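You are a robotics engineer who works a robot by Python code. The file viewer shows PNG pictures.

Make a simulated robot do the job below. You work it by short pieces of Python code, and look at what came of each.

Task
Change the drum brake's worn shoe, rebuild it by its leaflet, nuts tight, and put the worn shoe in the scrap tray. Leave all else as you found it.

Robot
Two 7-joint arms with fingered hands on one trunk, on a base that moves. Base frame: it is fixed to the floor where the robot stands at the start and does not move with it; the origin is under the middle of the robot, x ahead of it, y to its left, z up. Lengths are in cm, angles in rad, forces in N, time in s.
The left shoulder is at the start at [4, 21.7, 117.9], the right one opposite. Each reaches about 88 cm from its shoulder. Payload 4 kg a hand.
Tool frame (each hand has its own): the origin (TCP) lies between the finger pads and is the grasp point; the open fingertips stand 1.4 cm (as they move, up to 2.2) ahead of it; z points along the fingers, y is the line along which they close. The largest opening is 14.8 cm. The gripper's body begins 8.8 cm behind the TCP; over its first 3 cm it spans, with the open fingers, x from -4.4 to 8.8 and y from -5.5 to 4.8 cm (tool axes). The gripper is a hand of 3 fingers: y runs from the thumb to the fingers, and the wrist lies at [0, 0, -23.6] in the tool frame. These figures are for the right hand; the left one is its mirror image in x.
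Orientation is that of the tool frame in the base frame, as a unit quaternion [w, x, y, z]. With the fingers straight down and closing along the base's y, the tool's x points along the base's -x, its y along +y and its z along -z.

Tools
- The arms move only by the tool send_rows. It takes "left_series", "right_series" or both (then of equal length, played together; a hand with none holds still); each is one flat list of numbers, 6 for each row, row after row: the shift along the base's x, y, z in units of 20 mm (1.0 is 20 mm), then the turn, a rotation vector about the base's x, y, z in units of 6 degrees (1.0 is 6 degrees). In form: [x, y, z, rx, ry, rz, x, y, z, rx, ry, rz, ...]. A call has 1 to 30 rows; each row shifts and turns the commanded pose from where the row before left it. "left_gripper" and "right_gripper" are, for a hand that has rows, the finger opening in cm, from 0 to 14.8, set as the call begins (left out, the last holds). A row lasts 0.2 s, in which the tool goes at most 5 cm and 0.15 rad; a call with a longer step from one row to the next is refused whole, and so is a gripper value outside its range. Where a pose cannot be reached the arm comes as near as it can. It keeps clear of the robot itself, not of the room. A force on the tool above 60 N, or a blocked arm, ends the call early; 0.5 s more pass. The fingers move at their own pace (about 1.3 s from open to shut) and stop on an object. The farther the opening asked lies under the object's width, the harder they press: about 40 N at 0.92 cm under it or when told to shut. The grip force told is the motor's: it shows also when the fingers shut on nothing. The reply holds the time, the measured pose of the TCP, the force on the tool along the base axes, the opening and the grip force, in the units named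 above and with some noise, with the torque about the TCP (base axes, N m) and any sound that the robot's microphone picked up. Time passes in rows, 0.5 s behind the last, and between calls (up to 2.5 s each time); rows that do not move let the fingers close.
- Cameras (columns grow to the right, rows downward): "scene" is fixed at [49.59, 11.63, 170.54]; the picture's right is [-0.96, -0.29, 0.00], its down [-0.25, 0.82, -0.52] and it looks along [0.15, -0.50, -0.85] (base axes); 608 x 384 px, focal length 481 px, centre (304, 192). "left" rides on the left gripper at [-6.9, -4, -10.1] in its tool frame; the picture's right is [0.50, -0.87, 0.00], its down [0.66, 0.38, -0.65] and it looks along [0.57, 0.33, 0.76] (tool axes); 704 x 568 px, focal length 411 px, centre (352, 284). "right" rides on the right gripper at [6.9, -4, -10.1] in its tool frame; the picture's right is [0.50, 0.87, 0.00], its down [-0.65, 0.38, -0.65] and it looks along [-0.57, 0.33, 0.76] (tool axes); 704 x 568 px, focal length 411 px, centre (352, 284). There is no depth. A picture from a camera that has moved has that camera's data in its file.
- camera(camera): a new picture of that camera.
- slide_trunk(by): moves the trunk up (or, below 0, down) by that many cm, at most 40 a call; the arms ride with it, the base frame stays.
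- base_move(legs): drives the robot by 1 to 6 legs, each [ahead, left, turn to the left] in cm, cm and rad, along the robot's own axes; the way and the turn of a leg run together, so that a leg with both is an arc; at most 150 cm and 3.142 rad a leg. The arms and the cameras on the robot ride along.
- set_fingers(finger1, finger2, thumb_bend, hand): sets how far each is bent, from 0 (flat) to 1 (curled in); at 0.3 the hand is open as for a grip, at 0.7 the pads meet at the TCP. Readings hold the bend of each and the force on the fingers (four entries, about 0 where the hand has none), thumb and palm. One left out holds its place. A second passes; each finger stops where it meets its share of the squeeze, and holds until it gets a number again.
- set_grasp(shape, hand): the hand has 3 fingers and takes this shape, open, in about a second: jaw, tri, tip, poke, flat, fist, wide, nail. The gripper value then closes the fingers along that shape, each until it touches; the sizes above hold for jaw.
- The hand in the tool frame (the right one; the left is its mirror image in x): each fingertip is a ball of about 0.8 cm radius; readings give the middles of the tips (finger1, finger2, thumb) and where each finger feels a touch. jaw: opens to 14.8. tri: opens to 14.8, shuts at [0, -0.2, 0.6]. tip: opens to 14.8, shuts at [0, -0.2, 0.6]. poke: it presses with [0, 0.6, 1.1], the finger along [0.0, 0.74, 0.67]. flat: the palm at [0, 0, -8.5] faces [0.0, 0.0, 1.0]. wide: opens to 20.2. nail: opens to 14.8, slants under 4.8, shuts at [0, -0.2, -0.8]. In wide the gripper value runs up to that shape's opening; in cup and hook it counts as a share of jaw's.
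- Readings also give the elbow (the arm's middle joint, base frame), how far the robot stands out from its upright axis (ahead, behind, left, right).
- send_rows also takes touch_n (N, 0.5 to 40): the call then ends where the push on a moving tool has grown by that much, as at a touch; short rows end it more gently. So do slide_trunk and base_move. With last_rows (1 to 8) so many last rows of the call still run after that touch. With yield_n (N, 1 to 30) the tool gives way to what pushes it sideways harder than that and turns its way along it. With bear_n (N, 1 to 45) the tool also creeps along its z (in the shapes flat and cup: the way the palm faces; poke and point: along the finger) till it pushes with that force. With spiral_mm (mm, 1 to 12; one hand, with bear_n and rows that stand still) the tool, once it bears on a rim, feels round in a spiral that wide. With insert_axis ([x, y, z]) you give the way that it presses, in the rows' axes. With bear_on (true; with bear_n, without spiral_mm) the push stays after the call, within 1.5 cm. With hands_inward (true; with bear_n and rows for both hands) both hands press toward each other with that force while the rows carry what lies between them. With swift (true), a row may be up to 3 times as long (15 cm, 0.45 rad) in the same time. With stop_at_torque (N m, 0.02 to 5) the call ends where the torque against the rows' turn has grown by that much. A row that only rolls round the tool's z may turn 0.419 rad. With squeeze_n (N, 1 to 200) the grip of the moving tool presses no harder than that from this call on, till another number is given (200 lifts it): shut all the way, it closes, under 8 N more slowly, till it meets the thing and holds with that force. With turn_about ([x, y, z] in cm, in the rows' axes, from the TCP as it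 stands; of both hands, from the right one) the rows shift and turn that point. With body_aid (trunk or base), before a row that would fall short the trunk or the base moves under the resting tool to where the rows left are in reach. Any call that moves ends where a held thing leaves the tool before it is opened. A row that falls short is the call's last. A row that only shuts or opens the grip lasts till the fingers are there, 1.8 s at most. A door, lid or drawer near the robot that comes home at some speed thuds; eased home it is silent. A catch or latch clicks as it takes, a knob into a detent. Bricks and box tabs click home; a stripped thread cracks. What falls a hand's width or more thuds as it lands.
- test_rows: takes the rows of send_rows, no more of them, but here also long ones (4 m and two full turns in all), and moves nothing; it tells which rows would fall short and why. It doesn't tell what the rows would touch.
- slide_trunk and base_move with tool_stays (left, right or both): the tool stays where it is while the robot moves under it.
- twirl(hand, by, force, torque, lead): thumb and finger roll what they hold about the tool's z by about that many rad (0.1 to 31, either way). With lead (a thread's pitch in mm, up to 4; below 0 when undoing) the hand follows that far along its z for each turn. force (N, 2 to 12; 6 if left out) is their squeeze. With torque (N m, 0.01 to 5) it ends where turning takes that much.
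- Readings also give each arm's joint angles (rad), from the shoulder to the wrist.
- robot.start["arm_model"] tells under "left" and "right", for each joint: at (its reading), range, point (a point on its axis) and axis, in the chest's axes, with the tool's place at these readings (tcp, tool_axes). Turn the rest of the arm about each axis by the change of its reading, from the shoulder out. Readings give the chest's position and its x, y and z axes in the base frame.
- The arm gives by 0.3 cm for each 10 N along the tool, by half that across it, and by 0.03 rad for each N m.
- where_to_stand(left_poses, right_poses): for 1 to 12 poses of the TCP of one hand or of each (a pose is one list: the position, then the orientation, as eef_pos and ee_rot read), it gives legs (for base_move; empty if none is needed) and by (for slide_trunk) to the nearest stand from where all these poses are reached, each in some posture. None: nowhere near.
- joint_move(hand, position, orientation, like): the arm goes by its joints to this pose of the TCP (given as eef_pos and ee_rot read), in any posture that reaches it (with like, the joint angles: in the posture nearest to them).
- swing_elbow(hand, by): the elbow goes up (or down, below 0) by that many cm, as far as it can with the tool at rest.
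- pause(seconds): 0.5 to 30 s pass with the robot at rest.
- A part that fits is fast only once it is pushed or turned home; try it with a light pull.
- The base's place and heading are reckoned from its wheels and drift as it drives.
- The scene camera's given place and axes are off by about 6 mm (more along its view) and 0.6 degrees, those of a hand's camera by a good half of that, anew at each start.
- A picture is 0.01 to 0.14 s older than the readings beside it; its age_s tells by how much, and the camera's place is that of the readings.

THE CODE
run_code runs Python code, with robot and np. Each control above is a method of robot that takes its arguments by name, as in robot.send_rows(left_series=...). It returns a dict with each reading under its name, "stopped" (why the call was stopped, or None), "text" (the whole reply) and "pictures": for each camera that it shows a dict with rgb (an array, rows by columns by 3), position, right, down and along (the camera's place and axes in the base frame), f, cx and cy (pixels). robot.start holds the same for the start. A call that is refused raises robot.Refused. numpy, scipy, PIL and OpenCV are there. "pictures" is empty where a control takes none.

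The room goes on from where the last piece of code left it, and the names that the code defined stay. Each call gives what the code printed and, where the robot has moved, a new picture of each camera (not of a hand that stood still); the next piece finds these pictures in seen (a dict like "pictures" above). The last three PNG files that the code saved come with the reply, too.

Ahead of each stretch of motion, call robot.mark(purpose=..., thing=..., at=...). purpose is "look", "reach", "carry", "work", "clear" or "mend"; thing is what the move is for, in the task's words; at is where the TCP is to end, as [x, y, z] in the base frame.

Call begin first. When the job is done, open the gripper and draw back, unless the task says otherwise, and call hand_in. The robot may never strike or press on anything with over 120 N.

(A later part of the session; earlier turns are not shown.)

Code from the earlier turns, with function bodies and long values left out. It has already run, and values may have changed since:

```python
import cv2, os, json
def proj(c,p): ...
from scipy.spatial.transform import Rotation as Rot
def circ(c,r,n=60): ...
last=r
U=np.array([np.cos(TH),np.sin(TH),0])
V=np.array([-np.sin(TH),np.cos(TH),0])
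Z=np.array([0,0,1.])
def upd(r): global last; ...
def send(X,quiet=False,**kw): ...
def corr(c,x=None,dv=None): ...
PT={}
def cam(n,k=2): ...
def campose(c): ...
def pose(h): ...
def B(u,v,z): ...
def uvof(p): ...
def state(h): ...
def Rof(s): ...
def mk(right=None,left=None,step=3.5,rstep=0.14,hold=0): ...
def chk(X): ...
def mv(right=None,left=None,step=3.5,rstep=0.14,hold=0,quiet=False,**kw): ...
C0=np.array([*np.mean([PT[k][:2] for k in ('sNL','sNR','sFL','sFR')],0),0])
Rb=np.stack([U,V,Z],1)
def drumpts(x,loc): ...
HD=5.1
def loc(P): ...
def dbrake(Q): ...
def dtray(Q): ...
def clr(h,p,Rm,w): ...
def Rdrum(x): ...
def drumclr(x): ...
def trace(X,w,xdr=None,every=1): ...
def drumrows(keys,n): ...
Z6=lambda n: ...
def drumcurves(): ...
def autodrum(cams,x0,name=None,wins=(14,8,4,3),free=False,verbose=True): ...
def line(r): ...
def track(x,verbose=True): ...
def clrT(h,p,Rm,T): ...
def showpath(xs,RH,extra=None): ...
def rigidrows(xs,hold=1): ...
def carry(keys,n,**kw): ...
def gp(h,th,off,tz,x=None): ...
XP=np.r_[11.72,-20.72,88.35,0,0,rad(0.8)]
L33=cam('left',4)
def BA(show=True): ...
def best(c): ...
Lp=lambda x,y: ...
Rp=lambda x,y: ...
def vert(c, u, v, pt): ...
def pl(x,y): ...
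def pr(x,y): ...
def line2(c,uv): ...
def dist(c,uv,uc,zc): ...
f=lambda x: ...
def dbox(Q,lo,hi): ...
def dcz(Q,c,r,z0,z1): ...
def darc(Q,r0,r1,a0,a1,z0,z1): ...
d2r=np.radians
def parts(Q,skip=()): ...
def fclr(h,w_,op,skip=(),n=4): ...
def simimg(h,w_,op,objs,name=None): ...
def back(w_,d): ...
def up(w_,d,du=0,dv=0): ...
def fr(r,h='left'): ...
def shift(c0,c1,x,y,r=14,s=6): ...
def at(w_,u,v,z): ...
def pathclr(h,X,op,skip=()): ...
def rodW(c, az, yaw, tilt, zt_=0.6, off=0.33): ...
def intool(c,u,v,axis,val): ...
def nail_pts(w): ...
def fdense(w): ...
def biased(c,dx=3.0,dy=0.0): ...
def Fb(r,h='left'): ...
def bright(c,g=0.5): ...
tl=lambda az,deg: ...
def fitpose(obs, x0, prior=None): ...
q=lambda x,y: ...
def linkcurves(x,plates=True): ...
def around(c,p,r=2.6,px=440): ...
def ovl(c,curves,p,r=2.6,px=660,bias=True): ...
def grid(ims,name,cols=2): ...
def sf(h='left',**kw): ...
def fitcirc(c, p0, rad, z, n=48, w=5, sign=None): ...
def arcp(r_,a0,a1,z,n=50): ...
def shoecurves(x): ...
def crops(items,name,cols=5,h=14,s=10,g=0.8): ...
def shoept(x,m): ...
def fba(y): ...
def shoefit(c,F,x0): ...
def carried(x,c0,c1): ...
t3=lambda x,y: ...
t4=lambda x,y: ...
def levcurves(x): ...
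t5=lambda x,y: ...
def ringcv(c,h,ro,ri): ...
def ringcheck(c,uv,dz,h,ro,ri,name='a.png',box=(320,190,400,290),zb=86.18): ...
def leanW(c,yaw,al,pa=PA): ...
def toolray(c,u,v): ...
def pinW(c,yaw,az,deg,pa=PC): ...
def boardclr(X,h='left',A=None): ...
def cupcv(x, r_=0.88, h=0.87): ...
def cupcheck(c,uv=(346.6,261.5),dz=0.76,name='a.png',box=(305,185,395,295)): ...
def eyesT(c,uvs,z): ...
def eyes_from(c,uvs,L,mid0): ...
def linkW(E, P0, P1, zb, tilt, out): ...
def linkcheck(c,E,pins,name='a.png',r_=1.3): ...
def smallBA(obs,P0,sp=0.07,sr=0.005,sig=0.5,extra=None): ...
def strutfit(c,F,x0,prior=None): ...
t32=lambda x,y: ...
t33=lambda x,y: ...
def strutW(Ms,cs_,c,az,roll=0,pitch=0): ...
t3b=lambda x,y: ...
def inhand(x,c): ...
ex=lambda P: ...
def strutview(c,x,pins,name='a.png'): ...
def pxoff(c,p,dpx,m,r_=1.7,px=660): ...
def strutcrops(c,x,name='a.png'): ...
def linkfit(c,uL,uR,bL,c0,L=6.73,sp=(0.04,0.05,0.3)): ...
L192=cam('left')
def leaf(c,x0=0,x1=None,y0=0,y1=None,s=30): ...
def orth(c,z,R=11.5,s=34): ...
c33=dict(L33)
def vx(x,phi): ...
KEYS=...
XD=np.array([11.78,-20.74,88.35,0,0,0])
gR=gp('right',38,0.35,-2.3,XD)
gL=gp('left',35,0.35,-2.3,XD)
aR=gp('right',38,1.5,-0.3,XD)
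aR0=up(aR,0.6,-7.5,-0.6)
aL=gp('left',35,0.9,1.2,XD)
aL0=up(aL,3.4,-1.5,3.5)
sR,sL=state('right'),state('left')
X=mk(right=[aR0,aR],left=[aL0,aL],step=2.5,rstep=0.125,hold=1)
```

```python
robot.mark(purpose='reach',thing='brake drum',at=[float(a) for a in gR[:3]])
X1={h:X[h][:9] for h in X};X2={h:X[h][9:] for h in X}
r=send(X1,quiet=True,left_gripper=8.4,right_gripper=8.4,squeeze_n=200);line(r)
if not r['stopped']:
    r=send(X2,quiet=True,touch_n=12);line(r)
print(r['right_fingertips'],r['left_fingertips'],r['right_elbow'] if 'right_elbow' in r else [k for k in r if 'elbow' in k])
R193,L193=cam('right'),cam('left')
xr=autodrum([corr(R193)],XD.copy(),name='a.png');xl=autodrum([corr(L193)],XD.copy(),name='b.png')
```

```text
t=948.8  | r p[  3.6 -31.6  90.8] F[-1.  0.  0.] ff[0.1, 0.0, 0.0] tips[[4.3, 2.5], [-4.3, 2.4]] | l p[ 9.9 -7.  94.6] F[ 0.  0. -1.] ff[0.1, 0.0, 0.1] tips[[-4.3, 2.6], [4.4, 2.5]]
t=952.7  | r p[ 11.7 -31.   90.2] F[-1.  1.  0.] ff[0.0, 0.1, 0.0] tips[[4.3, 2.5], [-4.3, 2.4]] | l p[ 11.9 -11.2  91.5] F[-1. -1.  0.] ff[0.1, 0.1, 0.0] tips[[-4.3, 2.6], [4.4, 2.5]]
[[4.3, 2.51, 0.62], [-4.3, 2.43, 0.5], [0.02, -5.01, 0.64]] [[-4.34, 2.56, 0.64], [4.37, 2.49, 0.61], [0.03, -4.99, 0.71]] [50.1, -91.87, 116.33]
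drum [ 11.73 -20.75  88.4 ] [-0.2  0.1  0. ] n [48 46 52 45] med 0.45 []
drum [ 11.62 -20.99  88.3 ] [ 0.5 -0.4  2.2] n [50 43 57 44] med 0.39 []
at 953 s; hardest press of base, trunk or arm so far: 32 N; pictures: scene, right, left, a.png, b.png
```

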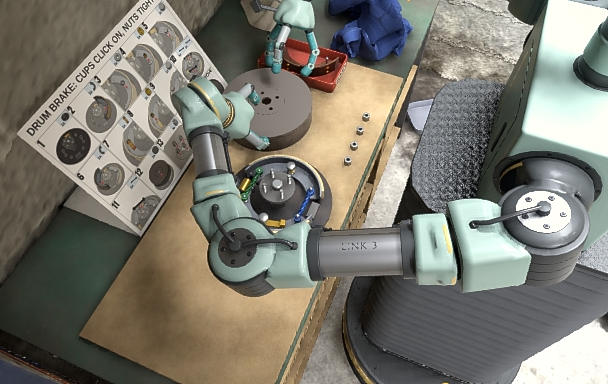

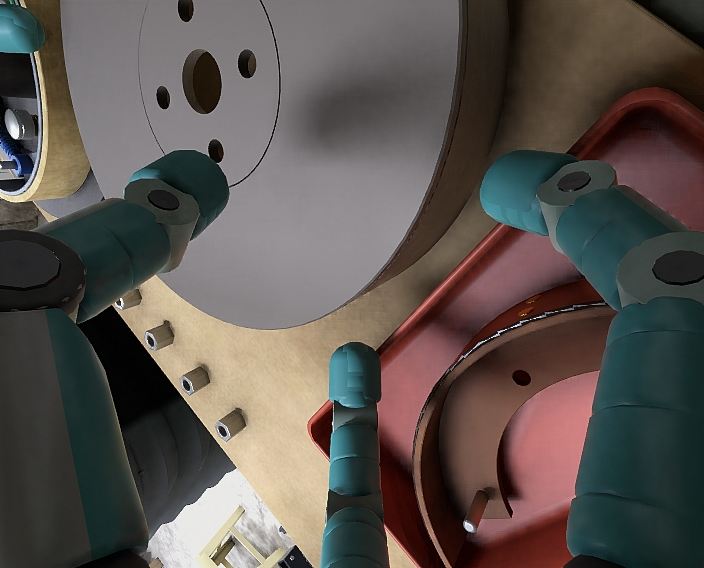

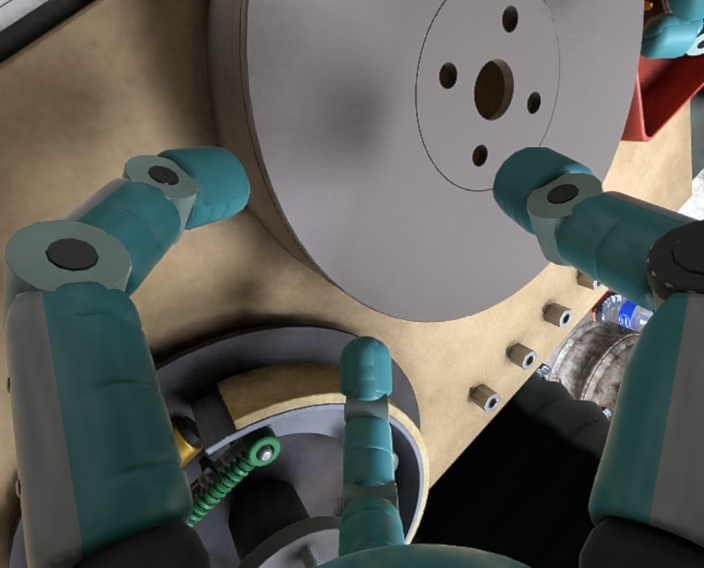

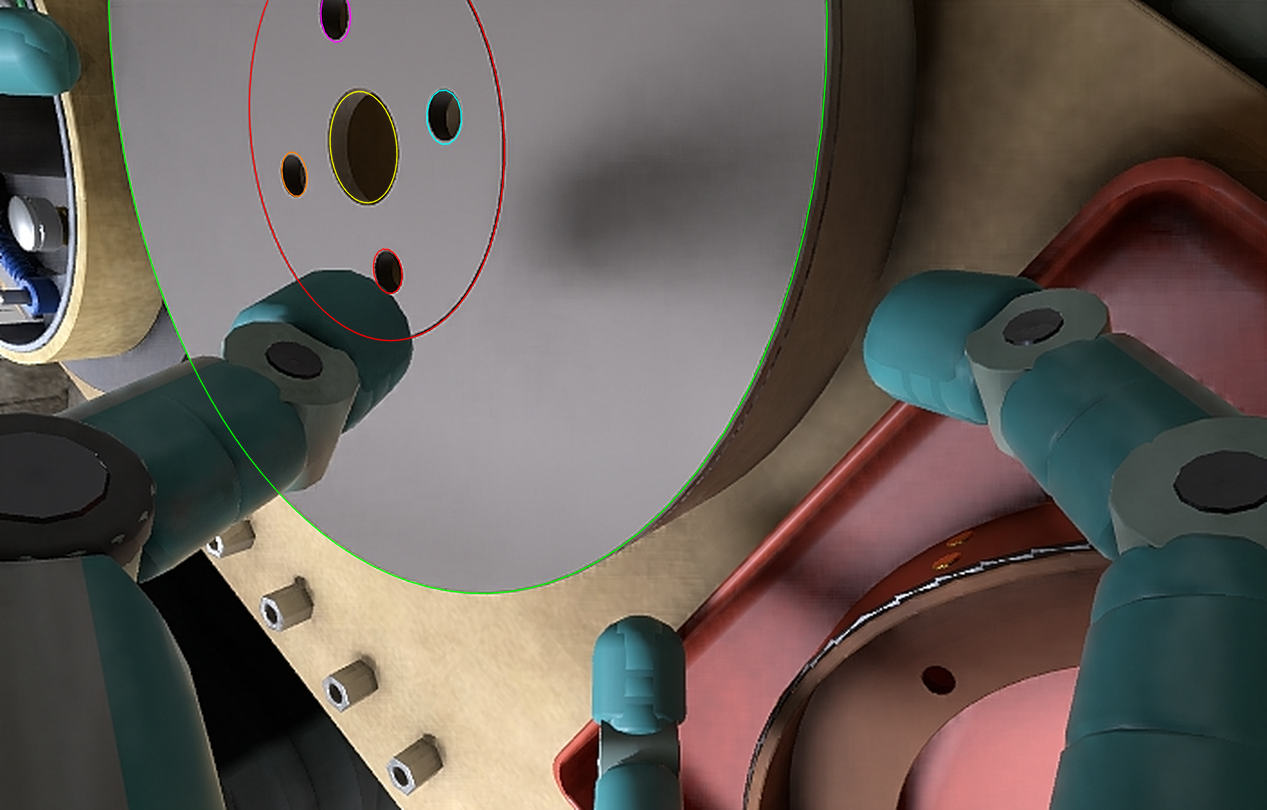

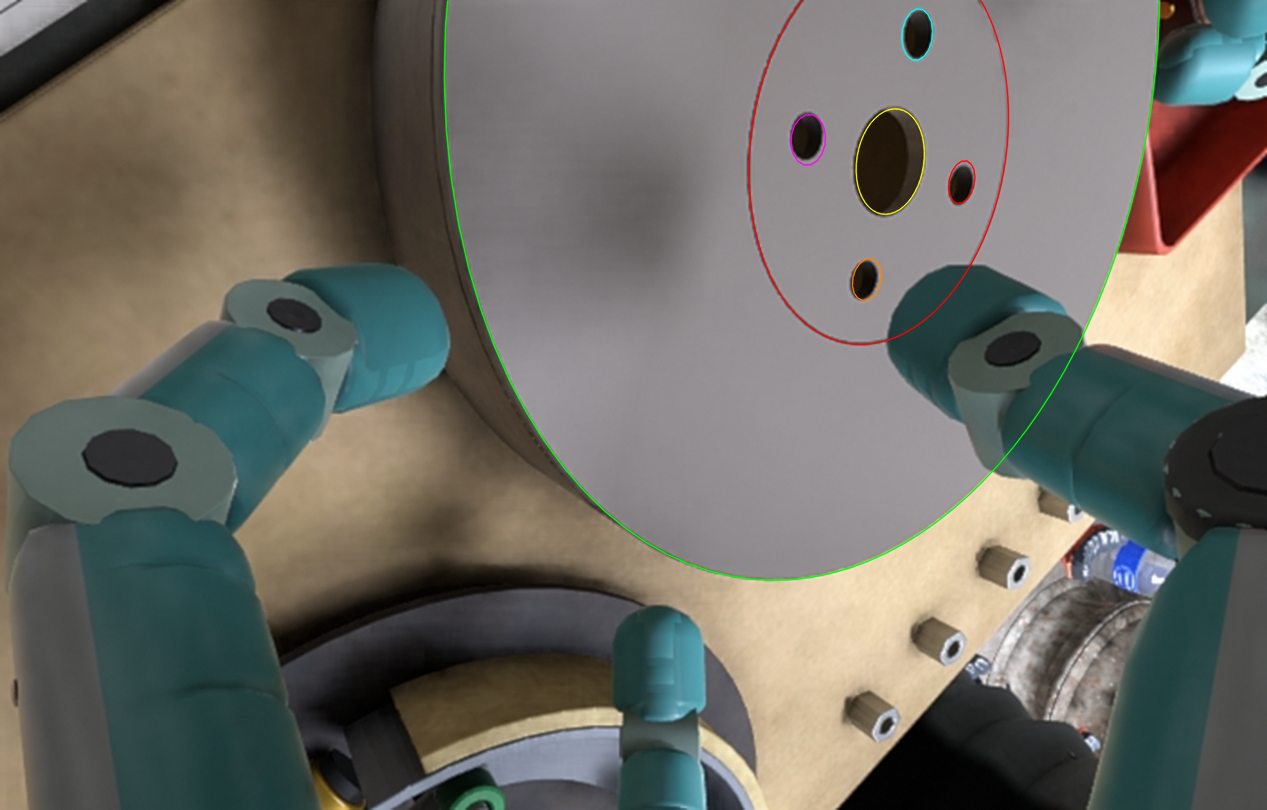

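```python
XR_=np.array([11.72,-20.75,88.35,0,0,0]);XL_=np.array([11.68,-20.9,88.35,0,0,d2r(-1.5)])
gR1=gp('right',38,0.45,-1.1,XR_);gR=gp('right',38,0.15,-2.3,XR_)
gL1=gp('left',35,0.5,-0.7,XL_);gL=gp('left',35,0.2,-2.3,XL_)
print(np.round(clr('right',gR[:3],Rof(gR),8.4),2),fclr('left',gL,8.4))
r=mv(right=[gR1,gR],left=[gL1,gL],step=0.7,touch_n=6,quiet=True);line(r)
print(r.get('right_touch'),r.get('left_touch'))
x2=np.array([11.7,-20.8,88.35,0,0,0]);x_=track(x2)
```

```text
[ 3.84 16.77 -0.03  1.84] [('rimR', 0.38), ('plate', 1.25), ('webR', 2.38), ('pins', 2.66)]
t=955.3 stopped in row 7 (right hand): the force on the tool changed by as much as was asked; the commanded pose now lies on the row's line, as far along as the tool got | r p[ 11.8 -29.6  88.5] F[-0.  0.  2.] ff[1.7, 1.8, 0.1] tips[[4.3, 2.5], [-4.3, 2.4]] | l p[ 11.9 -12.   88. ] F[0. 0. 1.] ff[0.0, 0.1, 0.0] tips[[-4.3, 2.6], [4.4, 2.5]]
[[4.67, 2.87, 0.06], [-4.91, 3.32, -0.27], None] None
  right drum [ 11.79 -20.65  88.35] [-0.1 -0.   1. ] tips [[4.16, -10.44, -2.01], [-4.41, -10.24, -1.85], [0.0, -4.43, 2.61]]
  left drum [ 11.67 -21.    88.33] [ 0.6 -0.3  2.2] tips [[4.93, 10.31, -2.52], [-3.76, 10.84, -2.39], [0.19, 4.42, 1.84]]
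at 955 s; hardest press of base, trunk or arm so far: 32 N; pictures: scene, right, left
```

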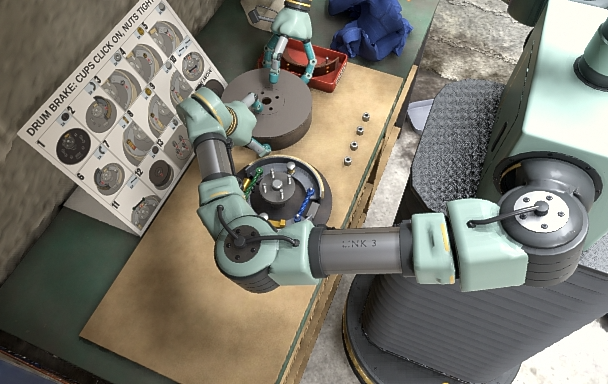

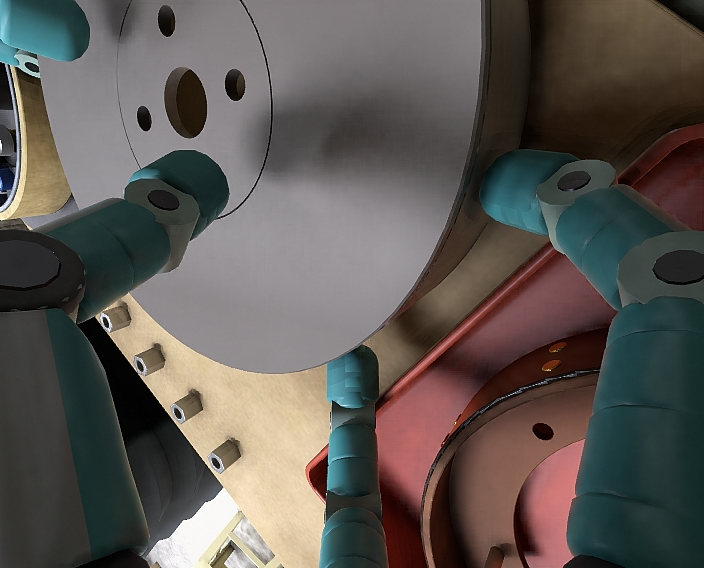

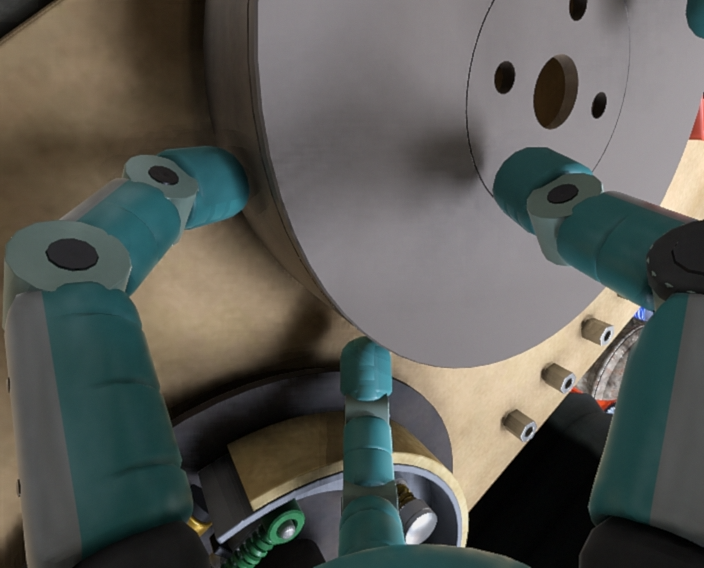

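```python
robot.mark(purpose='carry',thing='brake drum',at=[float(a) for a in B(0,-6.3,91.2)])
def both(dr,dl,n=3,hold=0,**kw):
    f=lambda d:np.r_[np.tile(np.r_[(U*d[0]+V*d[1]+Z*d[2])/n/2,0,0,0],(n,1)),Z6(hold)]
    return send({'right':f(dr),'left':f(dl)},quiet=True,**kw)
r=both((0,0.9,-0.1),(-0.1,-1.05,0.1));line(r);print(r.get('right_touch'),r.get('left_touch'))
r=upd(robot.set_fingers(hand='right',finger1=0.56,finger2=0.56));line(r)
r=upd(robot.set_fingers(hand='left',finger1=0.56,finger2=0.56));line(r)
x_=track(x2)
```

```text
t=956.5  | r p[ 11.9 -28.9  88.4] F[ 1. -5.  3.] ff[2.9, 4.6, 0.1] tips[[4.5, 2.8], [-4.5, 2.8]] | l p[ 12.  -12.7  88.2] F[1. 7. 2.] ff[4.0, 2.7, 0.1] tips[[-4.5, 2.8], [4.5, 2.9]]
[[4.19, 2.35, 0.83], [-4.12, 2.35, 0.97], None] [[-4.25, 2.4, 0.92], [4.12, 2.3, 0.86], None]
t=958.0  | r p[ 11.8 -29.4  88.3] F[ -0. -10.   2.] ff[10.0, 12.5, 0.0] tips[[4.4, 2.4], [-4.4, 2.3]] | l p[ 11.8 -12.7  88. ] F[ 0.  9. -0.] ff[7.2, 4.9, 0.0] tips[[-4.5, 2.6], [4.5, 2.6]]
t=958.9  | r p[ 11.8 -29.4  88.3] F[ -1. -12.   3.] ff[10.0, 12.7, 0.0] tips[[4.3, 2.4], [-4.4, 2.3]] | l p[ 12.  -12.5  88.2] F[ 1. 13.  0.] ff[9.3, 9.2, 0.0] tips[[-4.2, 2.5], [4.1, 2.5]]
  right drum [ 11.72 -20.71  88.36] [-0.2  0.   0.8] tips [[4.28, -10.11, -2.07], [-4.41, -9.93, -2.07], [0.1, -4.22, 2.48]]
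  left drum [ 11.63 -21.05  88.35] [ 0.5 -0.3  2.2] tips [[4.88, 9.89, -2.43], [-3.42, 10.4, -2.37], [0.32, 4.04, 1.87]]
at 959 s; hardest press of base, trunk or arm so far: 32 N; pictures: scene, right, left
```

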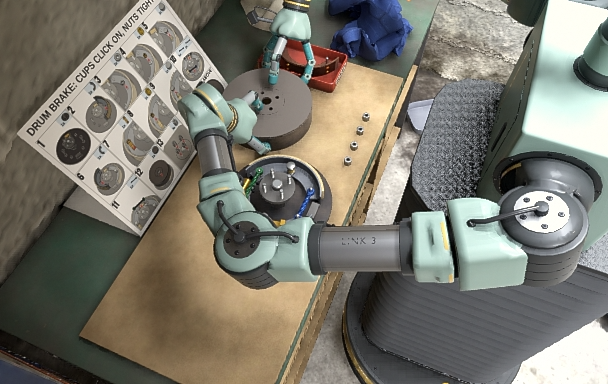

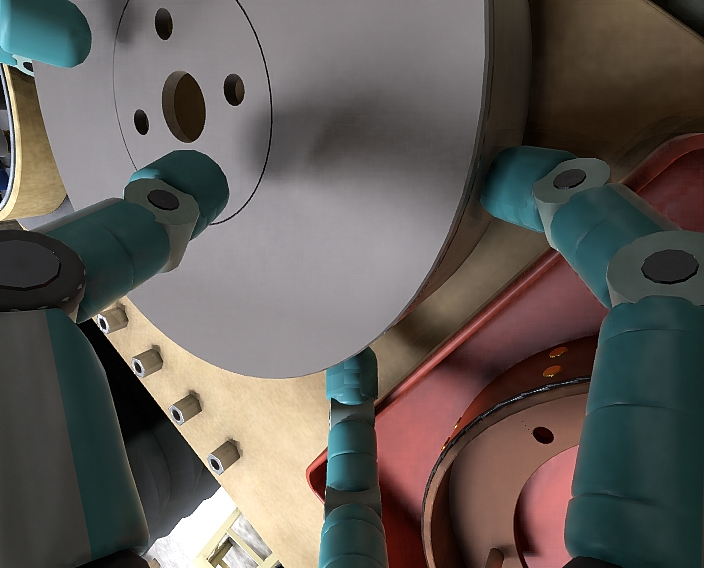

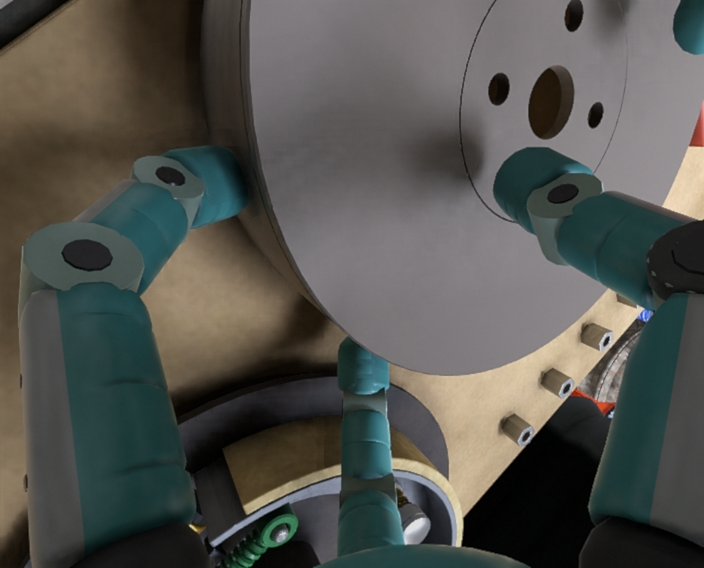

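```python
r=both((0,1.0,0.3),(0,-1.0,0.4));line(r)
Fv=lambda r:(abs((Rb.T@np.array(r['right_force']))[1])+abs((Rb.T@np.array(r['left_force']))[1]))/2
if not r['stopped'] and Fv(r)<30:
    r=both((0,0.8,0.35),(0,-0.8,0.4));line(r)
print(r.get('right_touch'),r.get('left_touch'),r['right_fingertips'],r['left_fingertips'])
x_=track(x2)
```

```text
t=959.9  | r p[ 11.9 -28.9  88.5] F[ -2. -24.   4.] ff[14.0, 15.6, 0.0] tips[[4.3, 2.8], [-4.4, 2.9]] | l p[ 12.1 -13.   88.4] F[ 1. 23. -1.] ff[13.8, 13.8, 0.1] tips[[-4.1, 2.9], [4.2, 3.0]]
t=960.9  | r p[ 11.9 -28.4  89. ] F[ -1. -29.   2.] ff[16.4, 18.2, 0.1] tips[[4.2, 3.4], [-4.4, 3.4]] | l p[ 12.2 -13.4  88.7] F[ 0. 30. -2.] ff[16.4, 17.2, 0.1] tips[[-4.1, 3.4], [4.2, 3.5]]
[[3.94, 2.98, 0.89], [-4.13, 3.08, 0.81], None] [[-3.9, 3.12, 0.88], [4.18, 3.14, 1.03], None] [[4.2, 3.45, 0.64], [-4.44, 3.35, 0.74], [0.02, -5.01, 0.64]] [[-4.13, 3.4, 0.7], [4.25, 3.49, 0.61], [0.03, -4.99, 0.71]]
  right drum [ 11.72 -20.5   88.24] [-0.2  0.   1. ] tips [[4.2, -10.17, -2.07], [-4.43, -9.83, -2.08], [0.19, -3.25, 2.94]]
  left drum [ 11.68 -21.05  88.29] [ 0.6 -0.3 -0. ] tips [[4.63, 9.98, -2.32], [-3.75, 10.26, -2.24], [0.37, 3.05, 2.32]]
at 961 s; hardest press of base, trunk or arm so far: 32 N; pictures: scene, right, left
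```

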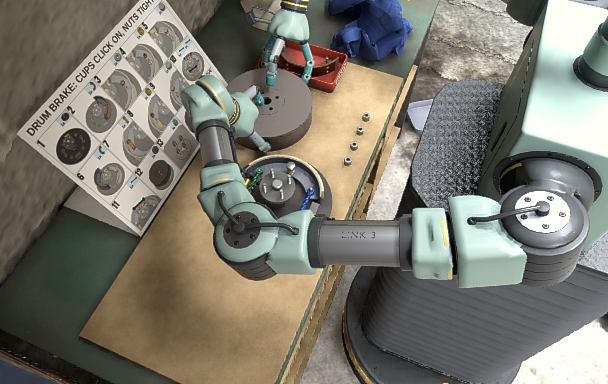

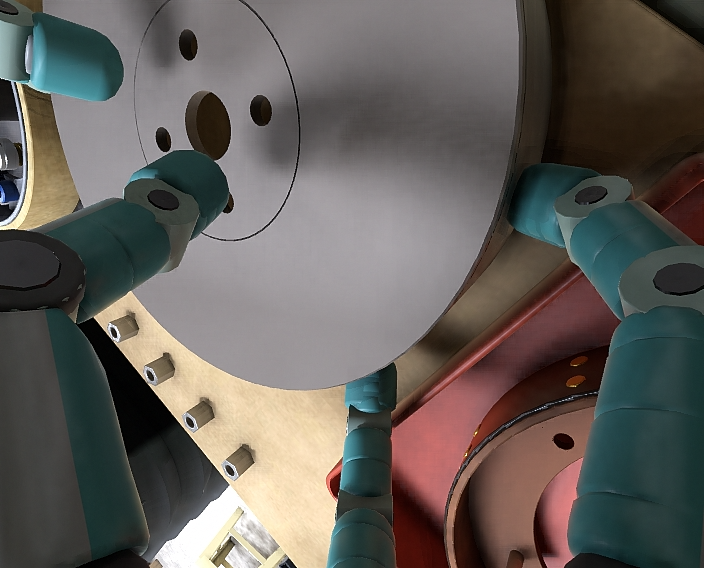

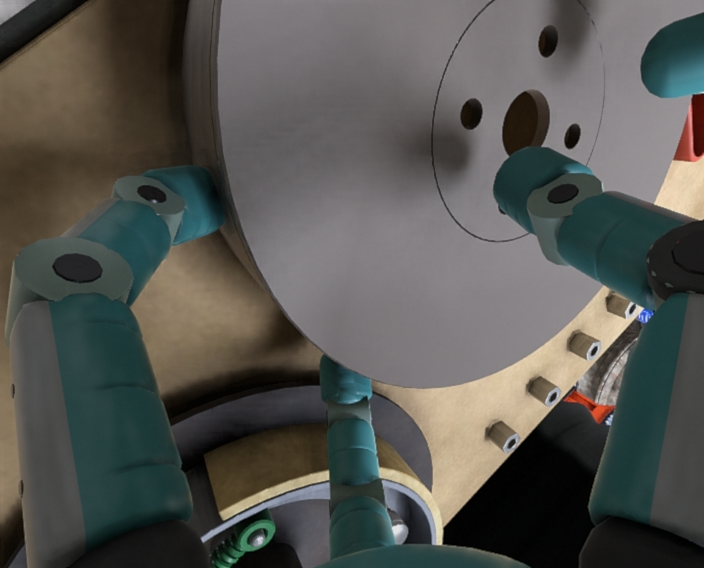

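```python
f=lambda d,n:np.tile(np.r_[(U*d[0]+V*d[1]+Z*d[2])/n/2,0,0,0],(n,1))
X={'right':np.r_[f((0,0.55,0.25),2),f((0,0.5,1.55),4),Z6(1)],'left':np.r_[f((0,-0.55,0.25),2),f((0,-0.5,1.65),4),Z6(1)]}
r=send(X,quiet=True);line(r)
xA=track(x2+[0,0,0.5,0,0,0]);xA=track(xA)
print([clrT(h,*pose(h),r[h+'_fingertips']).round(1) for h in ('right','left')],r['right_fingertips'],r['left_fingertips'])
```

```text
t=962.6  | r p[ 12.  -27.8  89.8] F[  0. -35. -13.] ff[18.8, 19.9, 0.1] tips[[4.3, 4.4], [-4.4, 4.5]] | l p[ 12.1 -14.3  89.7] F[  1.  36. -12.] ff[18.0, 19.0, 0.0] tips[[-4.1, 4.2], [4.4, 4.2]]
  right drum [ 11.79 -20.93  88.82] [1.6 0.  0.9] tips [[4.31, -10.03, -1.83], [-4.38, -9.9, -1.84], [0.21, -2.12, 3.4]]
  left drum [ 11.59 -21.4   88.75] [ 2.1 -0.3  0.1] tips [[4.65, 9.99, -2.18], [-3.78, 10.19, -2.15], [0.47, 2.5, 3.02]]
  right drum [ 11.79 -20.93  88.82] [1.6 0.  0.9] tips [[4.31, -10.03, -1.83], [-4.38, -9.9, -1.84], [0.21, -2.12, 3.4]]
  left drum [ 11.59 -21.4   88.75] [ 2.1 -0.3  0.2] tips [[4.66, 9.98, -2.19], [-3.77, 10.2, -2.15], [0.47, 2.5, 3.02]]
[array([ 1.6, 15.6,  0.9]), array([15.7,  1.4, 14. ])] [[4.32, 4.38, 0.57], [-4.37, 4.46, 0.58], [0.02, -5.01, 0.64]] [[-4.07, 4.17, 0.65], [4.36, 4.24, 0.64], [0.03, -4.99, 0.71]]
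at 963 s; hardest press of base, trunk or arm so far: 32 N; pictures: scene, right, left
```

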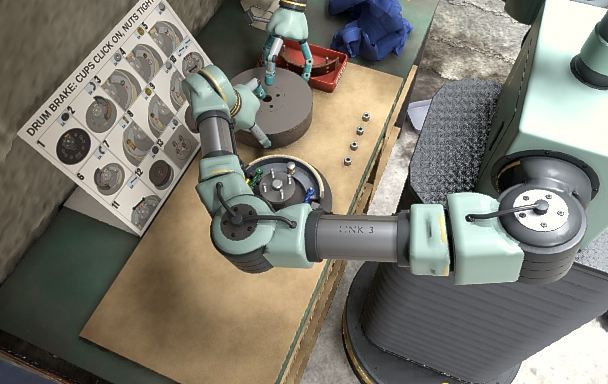

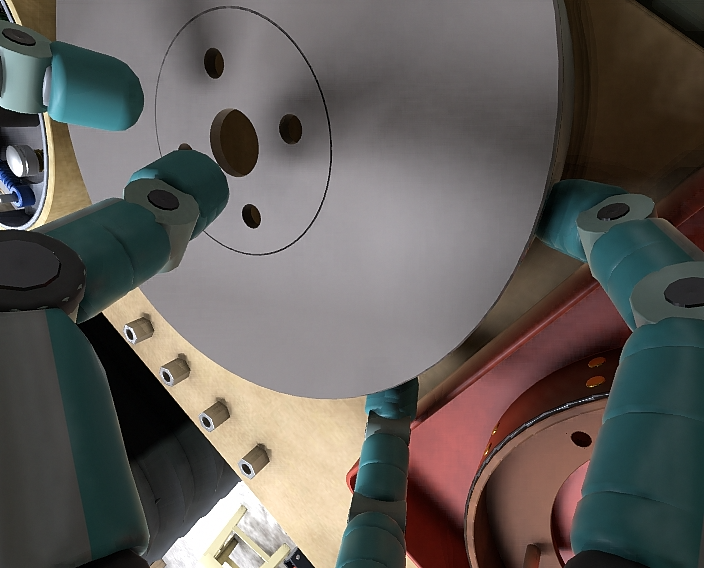

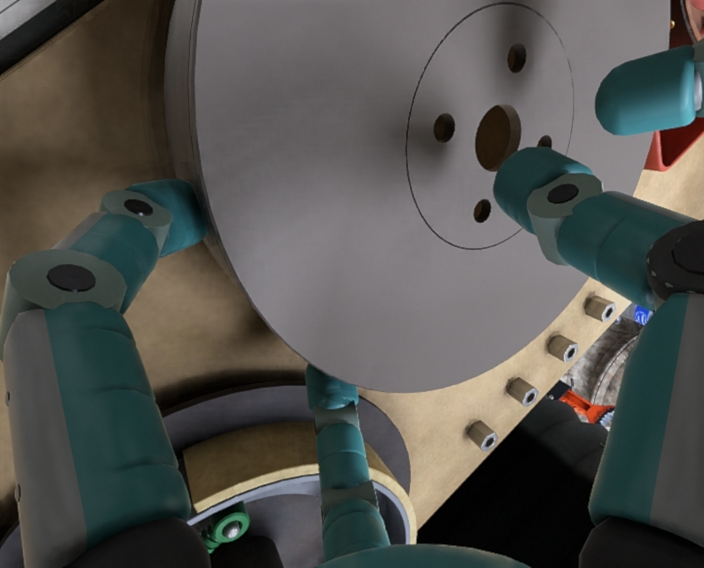

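```python
def getRH(x):
    Q=Rdrum(x);return {h:(Q.T@(pose(h)[0]-B(*x[:3])),Q.T@pose(h)[1]) for h in ('right','left')}
RH=getRH(xA)
K=lambda u,v,z,a=0,b=0,c=0:np.r_[u,v,z,np.radians([a,b,c])]
keys=[xA,K(8.8,-21.5,89.25,1.8,0,-7),K(6.0,-21.5,90.9,1.5,0,-14),K(4.2,-20.4,94.6,1,0,-14),K(2.8,-15.6,98.0,0.5,0,-10),K(0.9,-5.5,98.7,0,0,-3.5),K(0,0,98.4,0,0,0)]
D,RV,xs=drumrows(keys,36);print(np.linalg.norm(D,axis=1).max())
showpath(xs[::2],RH)
X=rigidrows(xs);print(chk(X)[:40])
```

```text
1.0535518869303906
[ 11.7 -21.2  88.8   1.9  -0.1   0.5] [ 9.9 12.1  0.5] [ 1.6 15.6  0.9] [ 12.  -41.4 108.9] [15.7  1.4 14. ]
[ 10.8 -21.3  88.8   1.9  -0.1  -1.9] [ 9.7 11.5  0.5] [ 1.5 15.3  0.7] [ 10.3 -41.5 109. ] [15.4  1.2 13.9]
[  8.9 -21.5  89.2   1.8  -0.   -6.7] [ 9.2 10.4  0.9] [ 1.6 14.8  0.5] [  6.8 -41.6 109.4] [14.6  0.9 13.8]
[  7.1 -21.5  90.    1.7   0.  -11.9] [8.9 9.5 1.6] [ 3.  14.4  0.9] [  3.2 -41.3 110.2] [13.6  0.7 14.1]
[  5.8 -21.5  91.2   1.5   0.  -14. ] [8.5 9.2 2.8] [ 3.9 14.4  2. ] [  1.1 -41.  111.5] [12.4  0.8 14.7]
[  4.9 -21.1  92.9   1.2   0.  -14. ] [8.2 9.6 4.6] [ 4.1 14.7  3.8] [  0.2 -40.5 113.3] [11.3  1.4 16. ]
[  4.2 -20.4  94.6   1.    0.  -14. ] [ 8.  10.7  6.2] [ 4.4 14.9  5.6] [ -0.4 -39.8 115. ] [10.6  2.8 17.5]
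[  3.7 -19.3  96.    0.8   0.  -13.3] [ 7.  12.3  7.6] [ 4.7 14.8  7.3] [ -0.7 -38.6 116.5] [10.8  3.6 19.2]
[  3.3 -17.6  97.2   0.7   0.  -11.8] [ 5.9 14.5  8.8] [ 3.8 14.5  9.2] [ -0.6 -37.1 117.7] [11.8  4.6 21.3]
[  2.9 -15.9  97.9   0.5   0.  -10.2] [ 5.1 16.6  9.6] [ 3.  14.  10.8] [ -0.5 -35.3 118.5] [13.4  3.9 23.2]
[  2.5 -14.2  98.2   0.4   0.   -9. ] [ 4.5 18.5  9.8] [ 2.8 13.4 12.1] [ -0.4 -33.6 118.8] [15.2  3.4 24.7]
[  2.1 -12.3  98.4   0.3   0.   -7.8] [ 4.3 20.5 10. ] [ 2.6 12.9 13.5] [ -0.4 -31.8 119.1] [17.1  3.2 26.4]
[  1.8 -10.4  98.5   0.2   0.   -6.6] [ 4.  22.5 10.2] [ 3.1 11.9 15.1] [ -0.3 -29.9 119.2] [19.1  3.5 28.1]
[ 1.4 -8.5 98.6  0.1  0.  -5.4] [ 4.  24.6 10.3] [ 4.3 10.6 16.7] [ -0.2 -28.  119.4] [20.9  3.3 29.8]
[ 1.1 -6.6 98.7  0.   0.  -4.2] [ 4.1 26.7 10.3] [ 4.3  9.5 18.4] [ -0.2 -26.1 119.5] [22.7  3.6 31.5]
[ 0.8 -4.7 98.7  0.   0.  -3. ] [ 4.1 28.7 10.3] [ 4.2  8.5 20.1] [ -0.1 -24.2 119.5] [24.5  4.6 33.2]
[ 0.4 -2.8 98.6  0.   0.  -1.8] [ 4.  30.7 10.3] [ 4.1  7.7 21.7] [  0.  -22.3 119.4] [26.3  5.9 34.9]
[ 0.1 -0.9 98.5  0.   0.  -0.6] [ 4.1 32.8 10.1] [ 4.3  7.  23.4] [  0.1 -20.4 119.2] [28.2  6.2 36.5]
[ 0.  -0.  98.4  0.   0.  -0. ] [ 4.3 33.7 10.1] [ 4.5  6.8 24.2] [  0.2 -19.5 119.2] [29.   6.4 37.3]
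every row is in reach
left fingertips at
at 963 s; hardest press of base, trunk or arm so far: 32 N; pictures: scene
```

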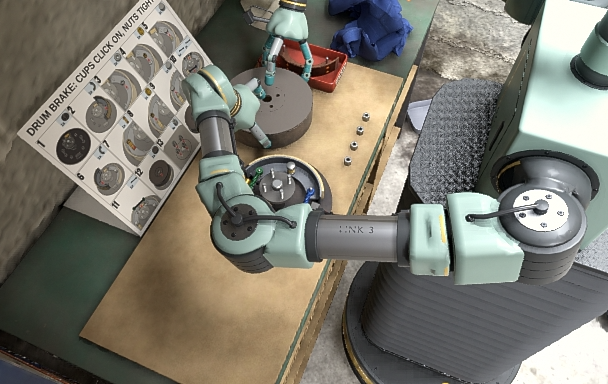

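```python
def drumclr(x):
    t=np.linspace(0,2*np.pi,90,endpoint=False);rg=lambda r_,z:np.c_[r_*np.cos(t),r_*np.sin(t),0*t+z]
    Q=loc(drumpts(x,np.r_[rg(10.41,-HD),rg(9.6,-HD),rg(10.41,-HD+1),rg(10.41,-HD+2.5)]))
    return dbrake(Q).min(),dtray(Q).min(),Q[:,2].min()-83.25
for x in xs[::2]: print(x[:3].round(1),np.round(drumclr(x),1))
```

```text
[ 11.7 -21.2  88.8] [2.3 1.5 0.1]
[ 10.8 -21.3  88.8] [2.  1.4 0.2]
[  8.9 -21.5  89.2] [1.4 1.2 0.5]
[  7.1 -21.5  90. ] [1.1 1.2 1.4]
[  5.8 -21.5  91.2] [1.9 1.2 2.6]
[  4.9 -21.1  92.9] [1.3 2.  4.4]
[  4.2 -20.4  94.6] [0.9 3.7 6.1]
[  3.7 -19.3  96. ] [2.  5.5 7.5]
[  3.3 -17.6  97.2] [2.7 7.5 8.7]
[  2.9 -15.9  97.9] [3.3 9.3 9.5]
[  2.5 -14.2  98.2] [ 1.8 10.8  9.8]
[  2.1 -12.3  98.4] [ 1.1 12.4 10. ]
[  1.8 -10.4  98.5] [ 1.2 14.1 10.2]
[ 1.4 -8.5 98.6] [ 1.3 15.8 10.3]
[ 1.1 -6.6 98.7] [ 1.4 17.6 10.3]
[ 0.8 -4.7 98.7] [ 2.6 19.3 10.3]
[ 0.4 -2.8 98.6] [ 4.  21.1 10.3]
[ 0.1 -0.9 98.5] [ 4.  22.8 10.1]
[ 0.  -0.  98.4] [ 4.2 23.6 10.1]
at 963 s; hardest press of base, trunk or arm so far: 32 N; pictures: none, as the robot has not moved
```

```python
xB,r=carry([xA,K(8.8,-21.5,89.35,1.5,0,-7),K(6.2,-21.5,90.8,1.0,0,-13.5),K(4.9,-21.1,92.9,0.6,0,-14)],14)
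```

```text
t=965.7  | r p[  3.4 -27.1  94. ] F[ -9. -36. -13.] ff[19.3, 19.6, 0.0] tips[[4.5, 4.5], [-4.4, 4.6]] | l p[  7.1 -14.5  93.9] F[  9.  36. -14.] ff[18.0, 20.0, 0.0] tips[[-4.1, 4.2], [4.4, 4.4]]
  right drum [  4.97 -20.69  92.88] [  0.6   0.8 -13.3] tips [[4.4, -9.94, -1.86], [-4.53, -9.86, -1.88], [0.16, -1.95, 3.45]]
  left drum [  4.8  -21.01  92.84] [  1.5   0.5 -14.1] tips [[4.84, 9.81, -2.0], [-3.65, 10.17, -2.22], [0.5, 2.37, 3.17]]
  clear [1.1  2.18 4.29] [array([ 3.9, 14.3,  3.8]), array([11.4,  1.3, 16.1])]
at 966 s; hardest press of base, trunk or arm so far: 32 N; pictures: scene, right, left
```

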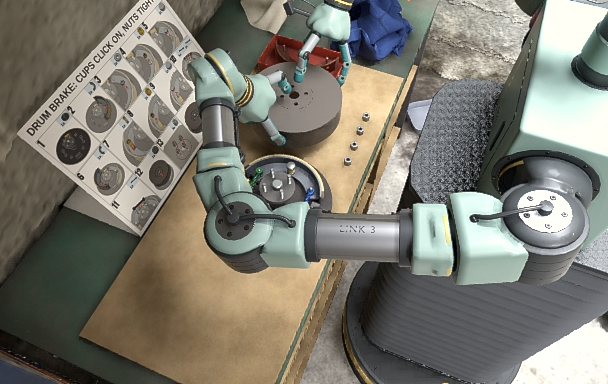

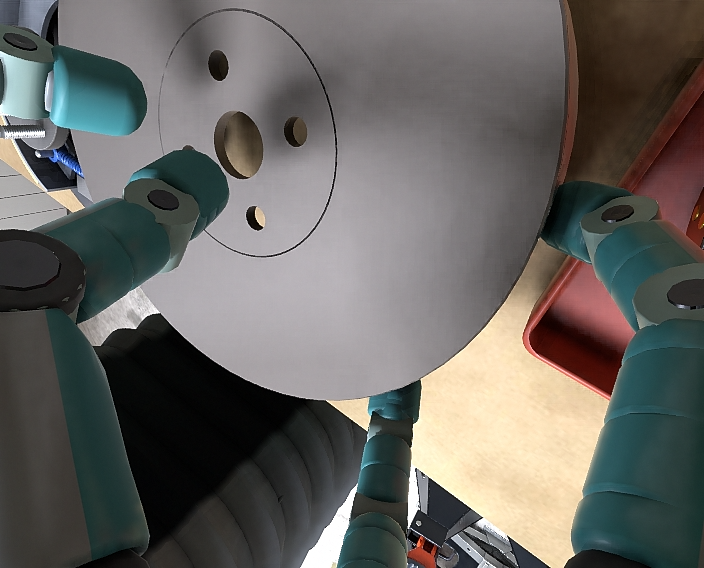

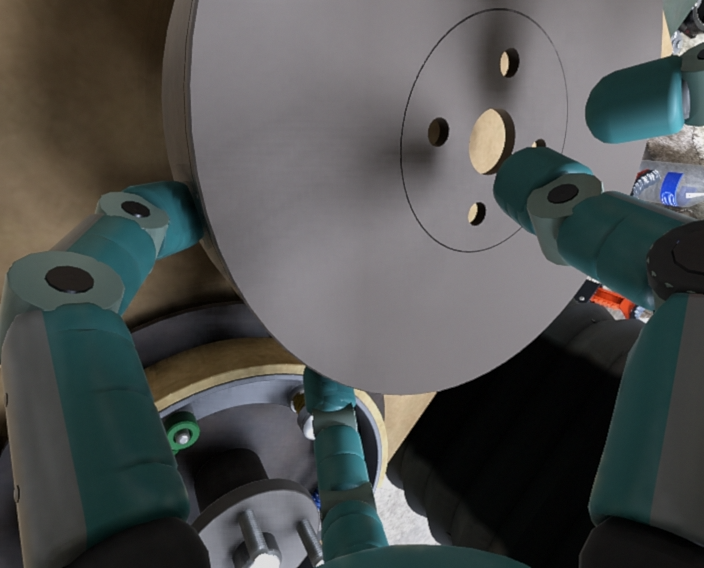

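```python
for n in ['R21','L21','R22','L22','R23','L23','R24','L24','R25','L25']:
    c=dict(globals()[n]);c['name']='left' if n[0]=='L' else 'right';p,Rm=campose(c);print(n,uvof(p).round(1),Rm[:,2].round(2),end=' ')
    try: autodrum([corr(c)],K(0,0,90.35))
    except Exception as e: print(e)
print({k:uvof(PT[k]).round(2) for k in ('sFL','sFR','sNL','sNR','hub')})
```

```text
R21 [-0.  -9.4 92.4] [ 0.04  0.47 -0.88] drum [-0.09  0.15 90.27] [-0.4  0.1 -0.6] n [43 36 25 17] med 0.3 []
L21 [-0.1  9.3 92.5] [-0.04 -0.47 -0.88] drum [-0.2  -0.08 90.25] [ 0.8  0.1 -1. ] n [46 38 30 21] med 0.37 []
R22 [ 0.3 -7.4 90.3] [ 0.04  0.44 -0.9 ] drum [ 0.03  0.09 90.22] [-0.4  0.1 -1.5] n [49 28 30  8] med 0.27 []
L22 [ 0.   7.3 90.2] [-0.04 -0.44 -0.9 ] drum [-0.22 -0.28 90.17] [ 0.7  0.1 -0.9] n [49 29 27 11] med 0.34 []
R23 [ 0.2 -7.9 90.7] [ 0.04  0.44 -0.9 ] drum [-0.    0.05 90.28] [-0.5  1.2 -2.6] n [46 29 30 13] med 0.23 []
L23 [ 0.   7.8 90.6] [-0.05 -0.44 -0.9 ] drum [-0.19 -0.2  90.2 ] [ 0.7  1.1 -1.8] n [43 28 26 12] med 0.27 []
R24 [ 0.1 -7.8 92.1] [ 0.03  0.44 -0.9 ] drum [ 0.36 -0.   90.93] [-9.1  1.7  4.1] n [11 15  8  4] med 0.53 []
L24 [ 0.1  7.8 92. ] [-0.05 -0.44 -0.9 ] drum [ 0.17 -0.02 90.24] [6.6 9.8 2.6] n [11 21  4  4] med 0.53 []
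R25 [  0.1  -7.9 100.4] [ 0.03  0.44 -0.9 ] drum [ 0.04  0.53 89.64] [ 3.9  5.4 11.5] n [ 5 14  4  0] med 0.34 []
L25 [  0.1   7.8 100.4] [-0.05 -0.44 -0.9 ] drum [  5.18   7.03 103.97] [-41.2  12.3 -86.5] n [3 0 5 0] med 0.07 []
{'sFL': array([ 1.85,  1.72, 92.24]), 'sFR': array([ 1.81, -1.93, 92.22]), 'sNL': array([-1.79,  1.79, 92.24]), 'sNR': array([-1.85, -1.87, 92.24]), 'hub': array([ 0.03, -0.04, 91.  ])}
at 966 s; hardest press of base, trunk or arm so far: 32 N; pictures: none, as the robot has not moved
```

```python
RH=getRH(xB)
keys=[xB,K(4.2,-20.5,94.9,0.8,0.5,-14),K(2.8,-15.8,98.1,0.5,0.3,-10.5),K(0.9,-5.8,98.7,0.2,0.1,-4.5),K(-0.05,-0.6,98.2,0.15,0.1,-1.5),K(-0.1,-0.05,96.6,0.15,0.1,-1.2),K(-0.1,-0.05,94.6,0.15,0.1,-1.2)]
D,RV,xs=drumrows(keys,29);print(np.linalg.norm(D,axis=1).max(),np.min([drumclr(x) for x in xs],0).round(1))
Q_=np.array([[clrT(h,B(*x[:3])+Rdrum(x)@RH[h][0],Rdrum(x)@RH[h][1],last[h+'_fingertips']) for h in RH] for x in xs]);print(Q_.min(0).round(1))
assert Q_.min()>0.5 and np.min([drumclr(x) for x in xs])>0.4
xC,r=carry(keys,29)
```

```text
1.1820814436615357 [0.6 2.2 4.3]
[[ 2.5  3.1  3.8]
 [10.1  1.3 16.1]]
t=972.0  | r p[-0.1 -6.3 95.9] F[ -2. -36. -14.] ff[18.9, 20.5, 0.0] tips[[4.5, 4.6], [-4.5, 4.7]] | l p[ 0.5  6.6 95.8] F[  2.  37. -14.] ff[18.7, 19.5, 0.1] tips[[-4.1, 4.4], [4.4, 4.6]]
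  right drum [-0.15  0.13 94.67] [ 0.1 -0.2 -1. ] tips [[4.49, -9.97, -1.74], [-4.49, -9.81, -1.71], [0.29, -1.68, 3.44]]
  left drum [-0.19 -0.08 94.6 ] [ 1.  -0.1 -0.1] tips [[4.98, 9.74, -1.92], [-3.48, 10.26, -2.14], [0.48, 2.26, 3.4]]
  clear [ 0.55 22.86  6.19] [array([ 5.3,  3.2, 22.5]), array([30.2,  3. , 36. ])]
at 972 s; hardest press of base, trunk or arm so far: 32 N; pictures: scene, right, left
```

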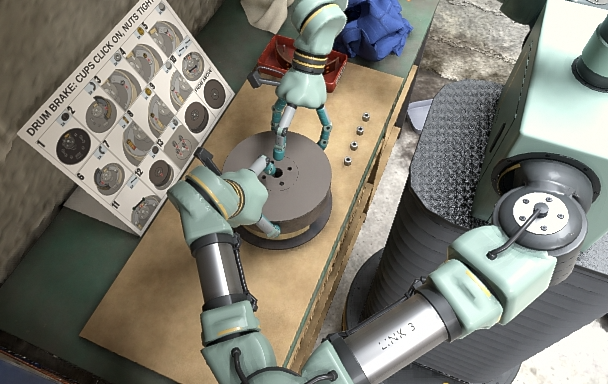

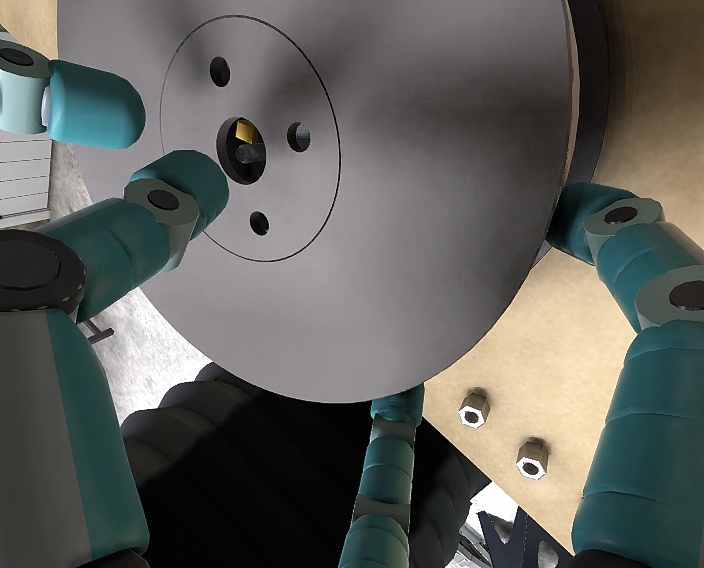

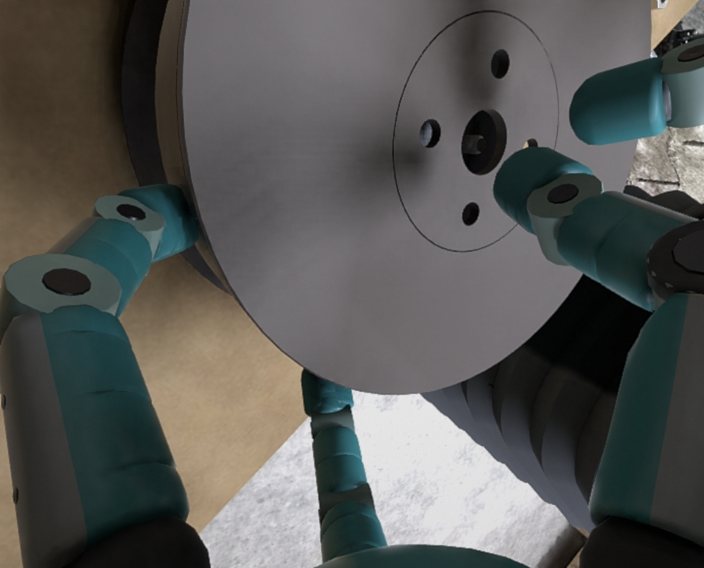

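```python
def drumview(x,name='a.png'):
    ims=[];out={}
    for h in ('right','left'):
        c=cam(h,2);cc=corr(c);xx=autodrum([cc],x.copy())
        cv=[drumpts(xx,np.r_[Pl_,Pl_[:1]]) for k,Pl_,_ in drumcurves() if k in('hole','centre')]+[circ(PT[k],0.3) for k in ('sFL','sFR','sNL','sNR')]
        ims.append(ovl(c,cv,B(*xx[:3]),r=3.4,px=760,bias=False));out[h]=(c,xx)
    grid(ims,name,2);return out
DV=drumview(xC)
crops([('R',DV['right'][0],(243,152)),('L',DV['left'][0],(478,145))],'b.png',cols=2,h=32,s=10,g=0.55)
```

```text
drum [-0.14  0.13 94.68] [ 0.  -0.2 -1. ] n [76 36 45 34] med 0.46 []
drum [-0.19 -0.08 94.6 ] [ 1.  -0.1 -0.1] n [76 35 49 37] med 0.36 []
at 972 s; hardest press of base, trunk or arm so far: 32 N; pictures: a.png, b.png
```

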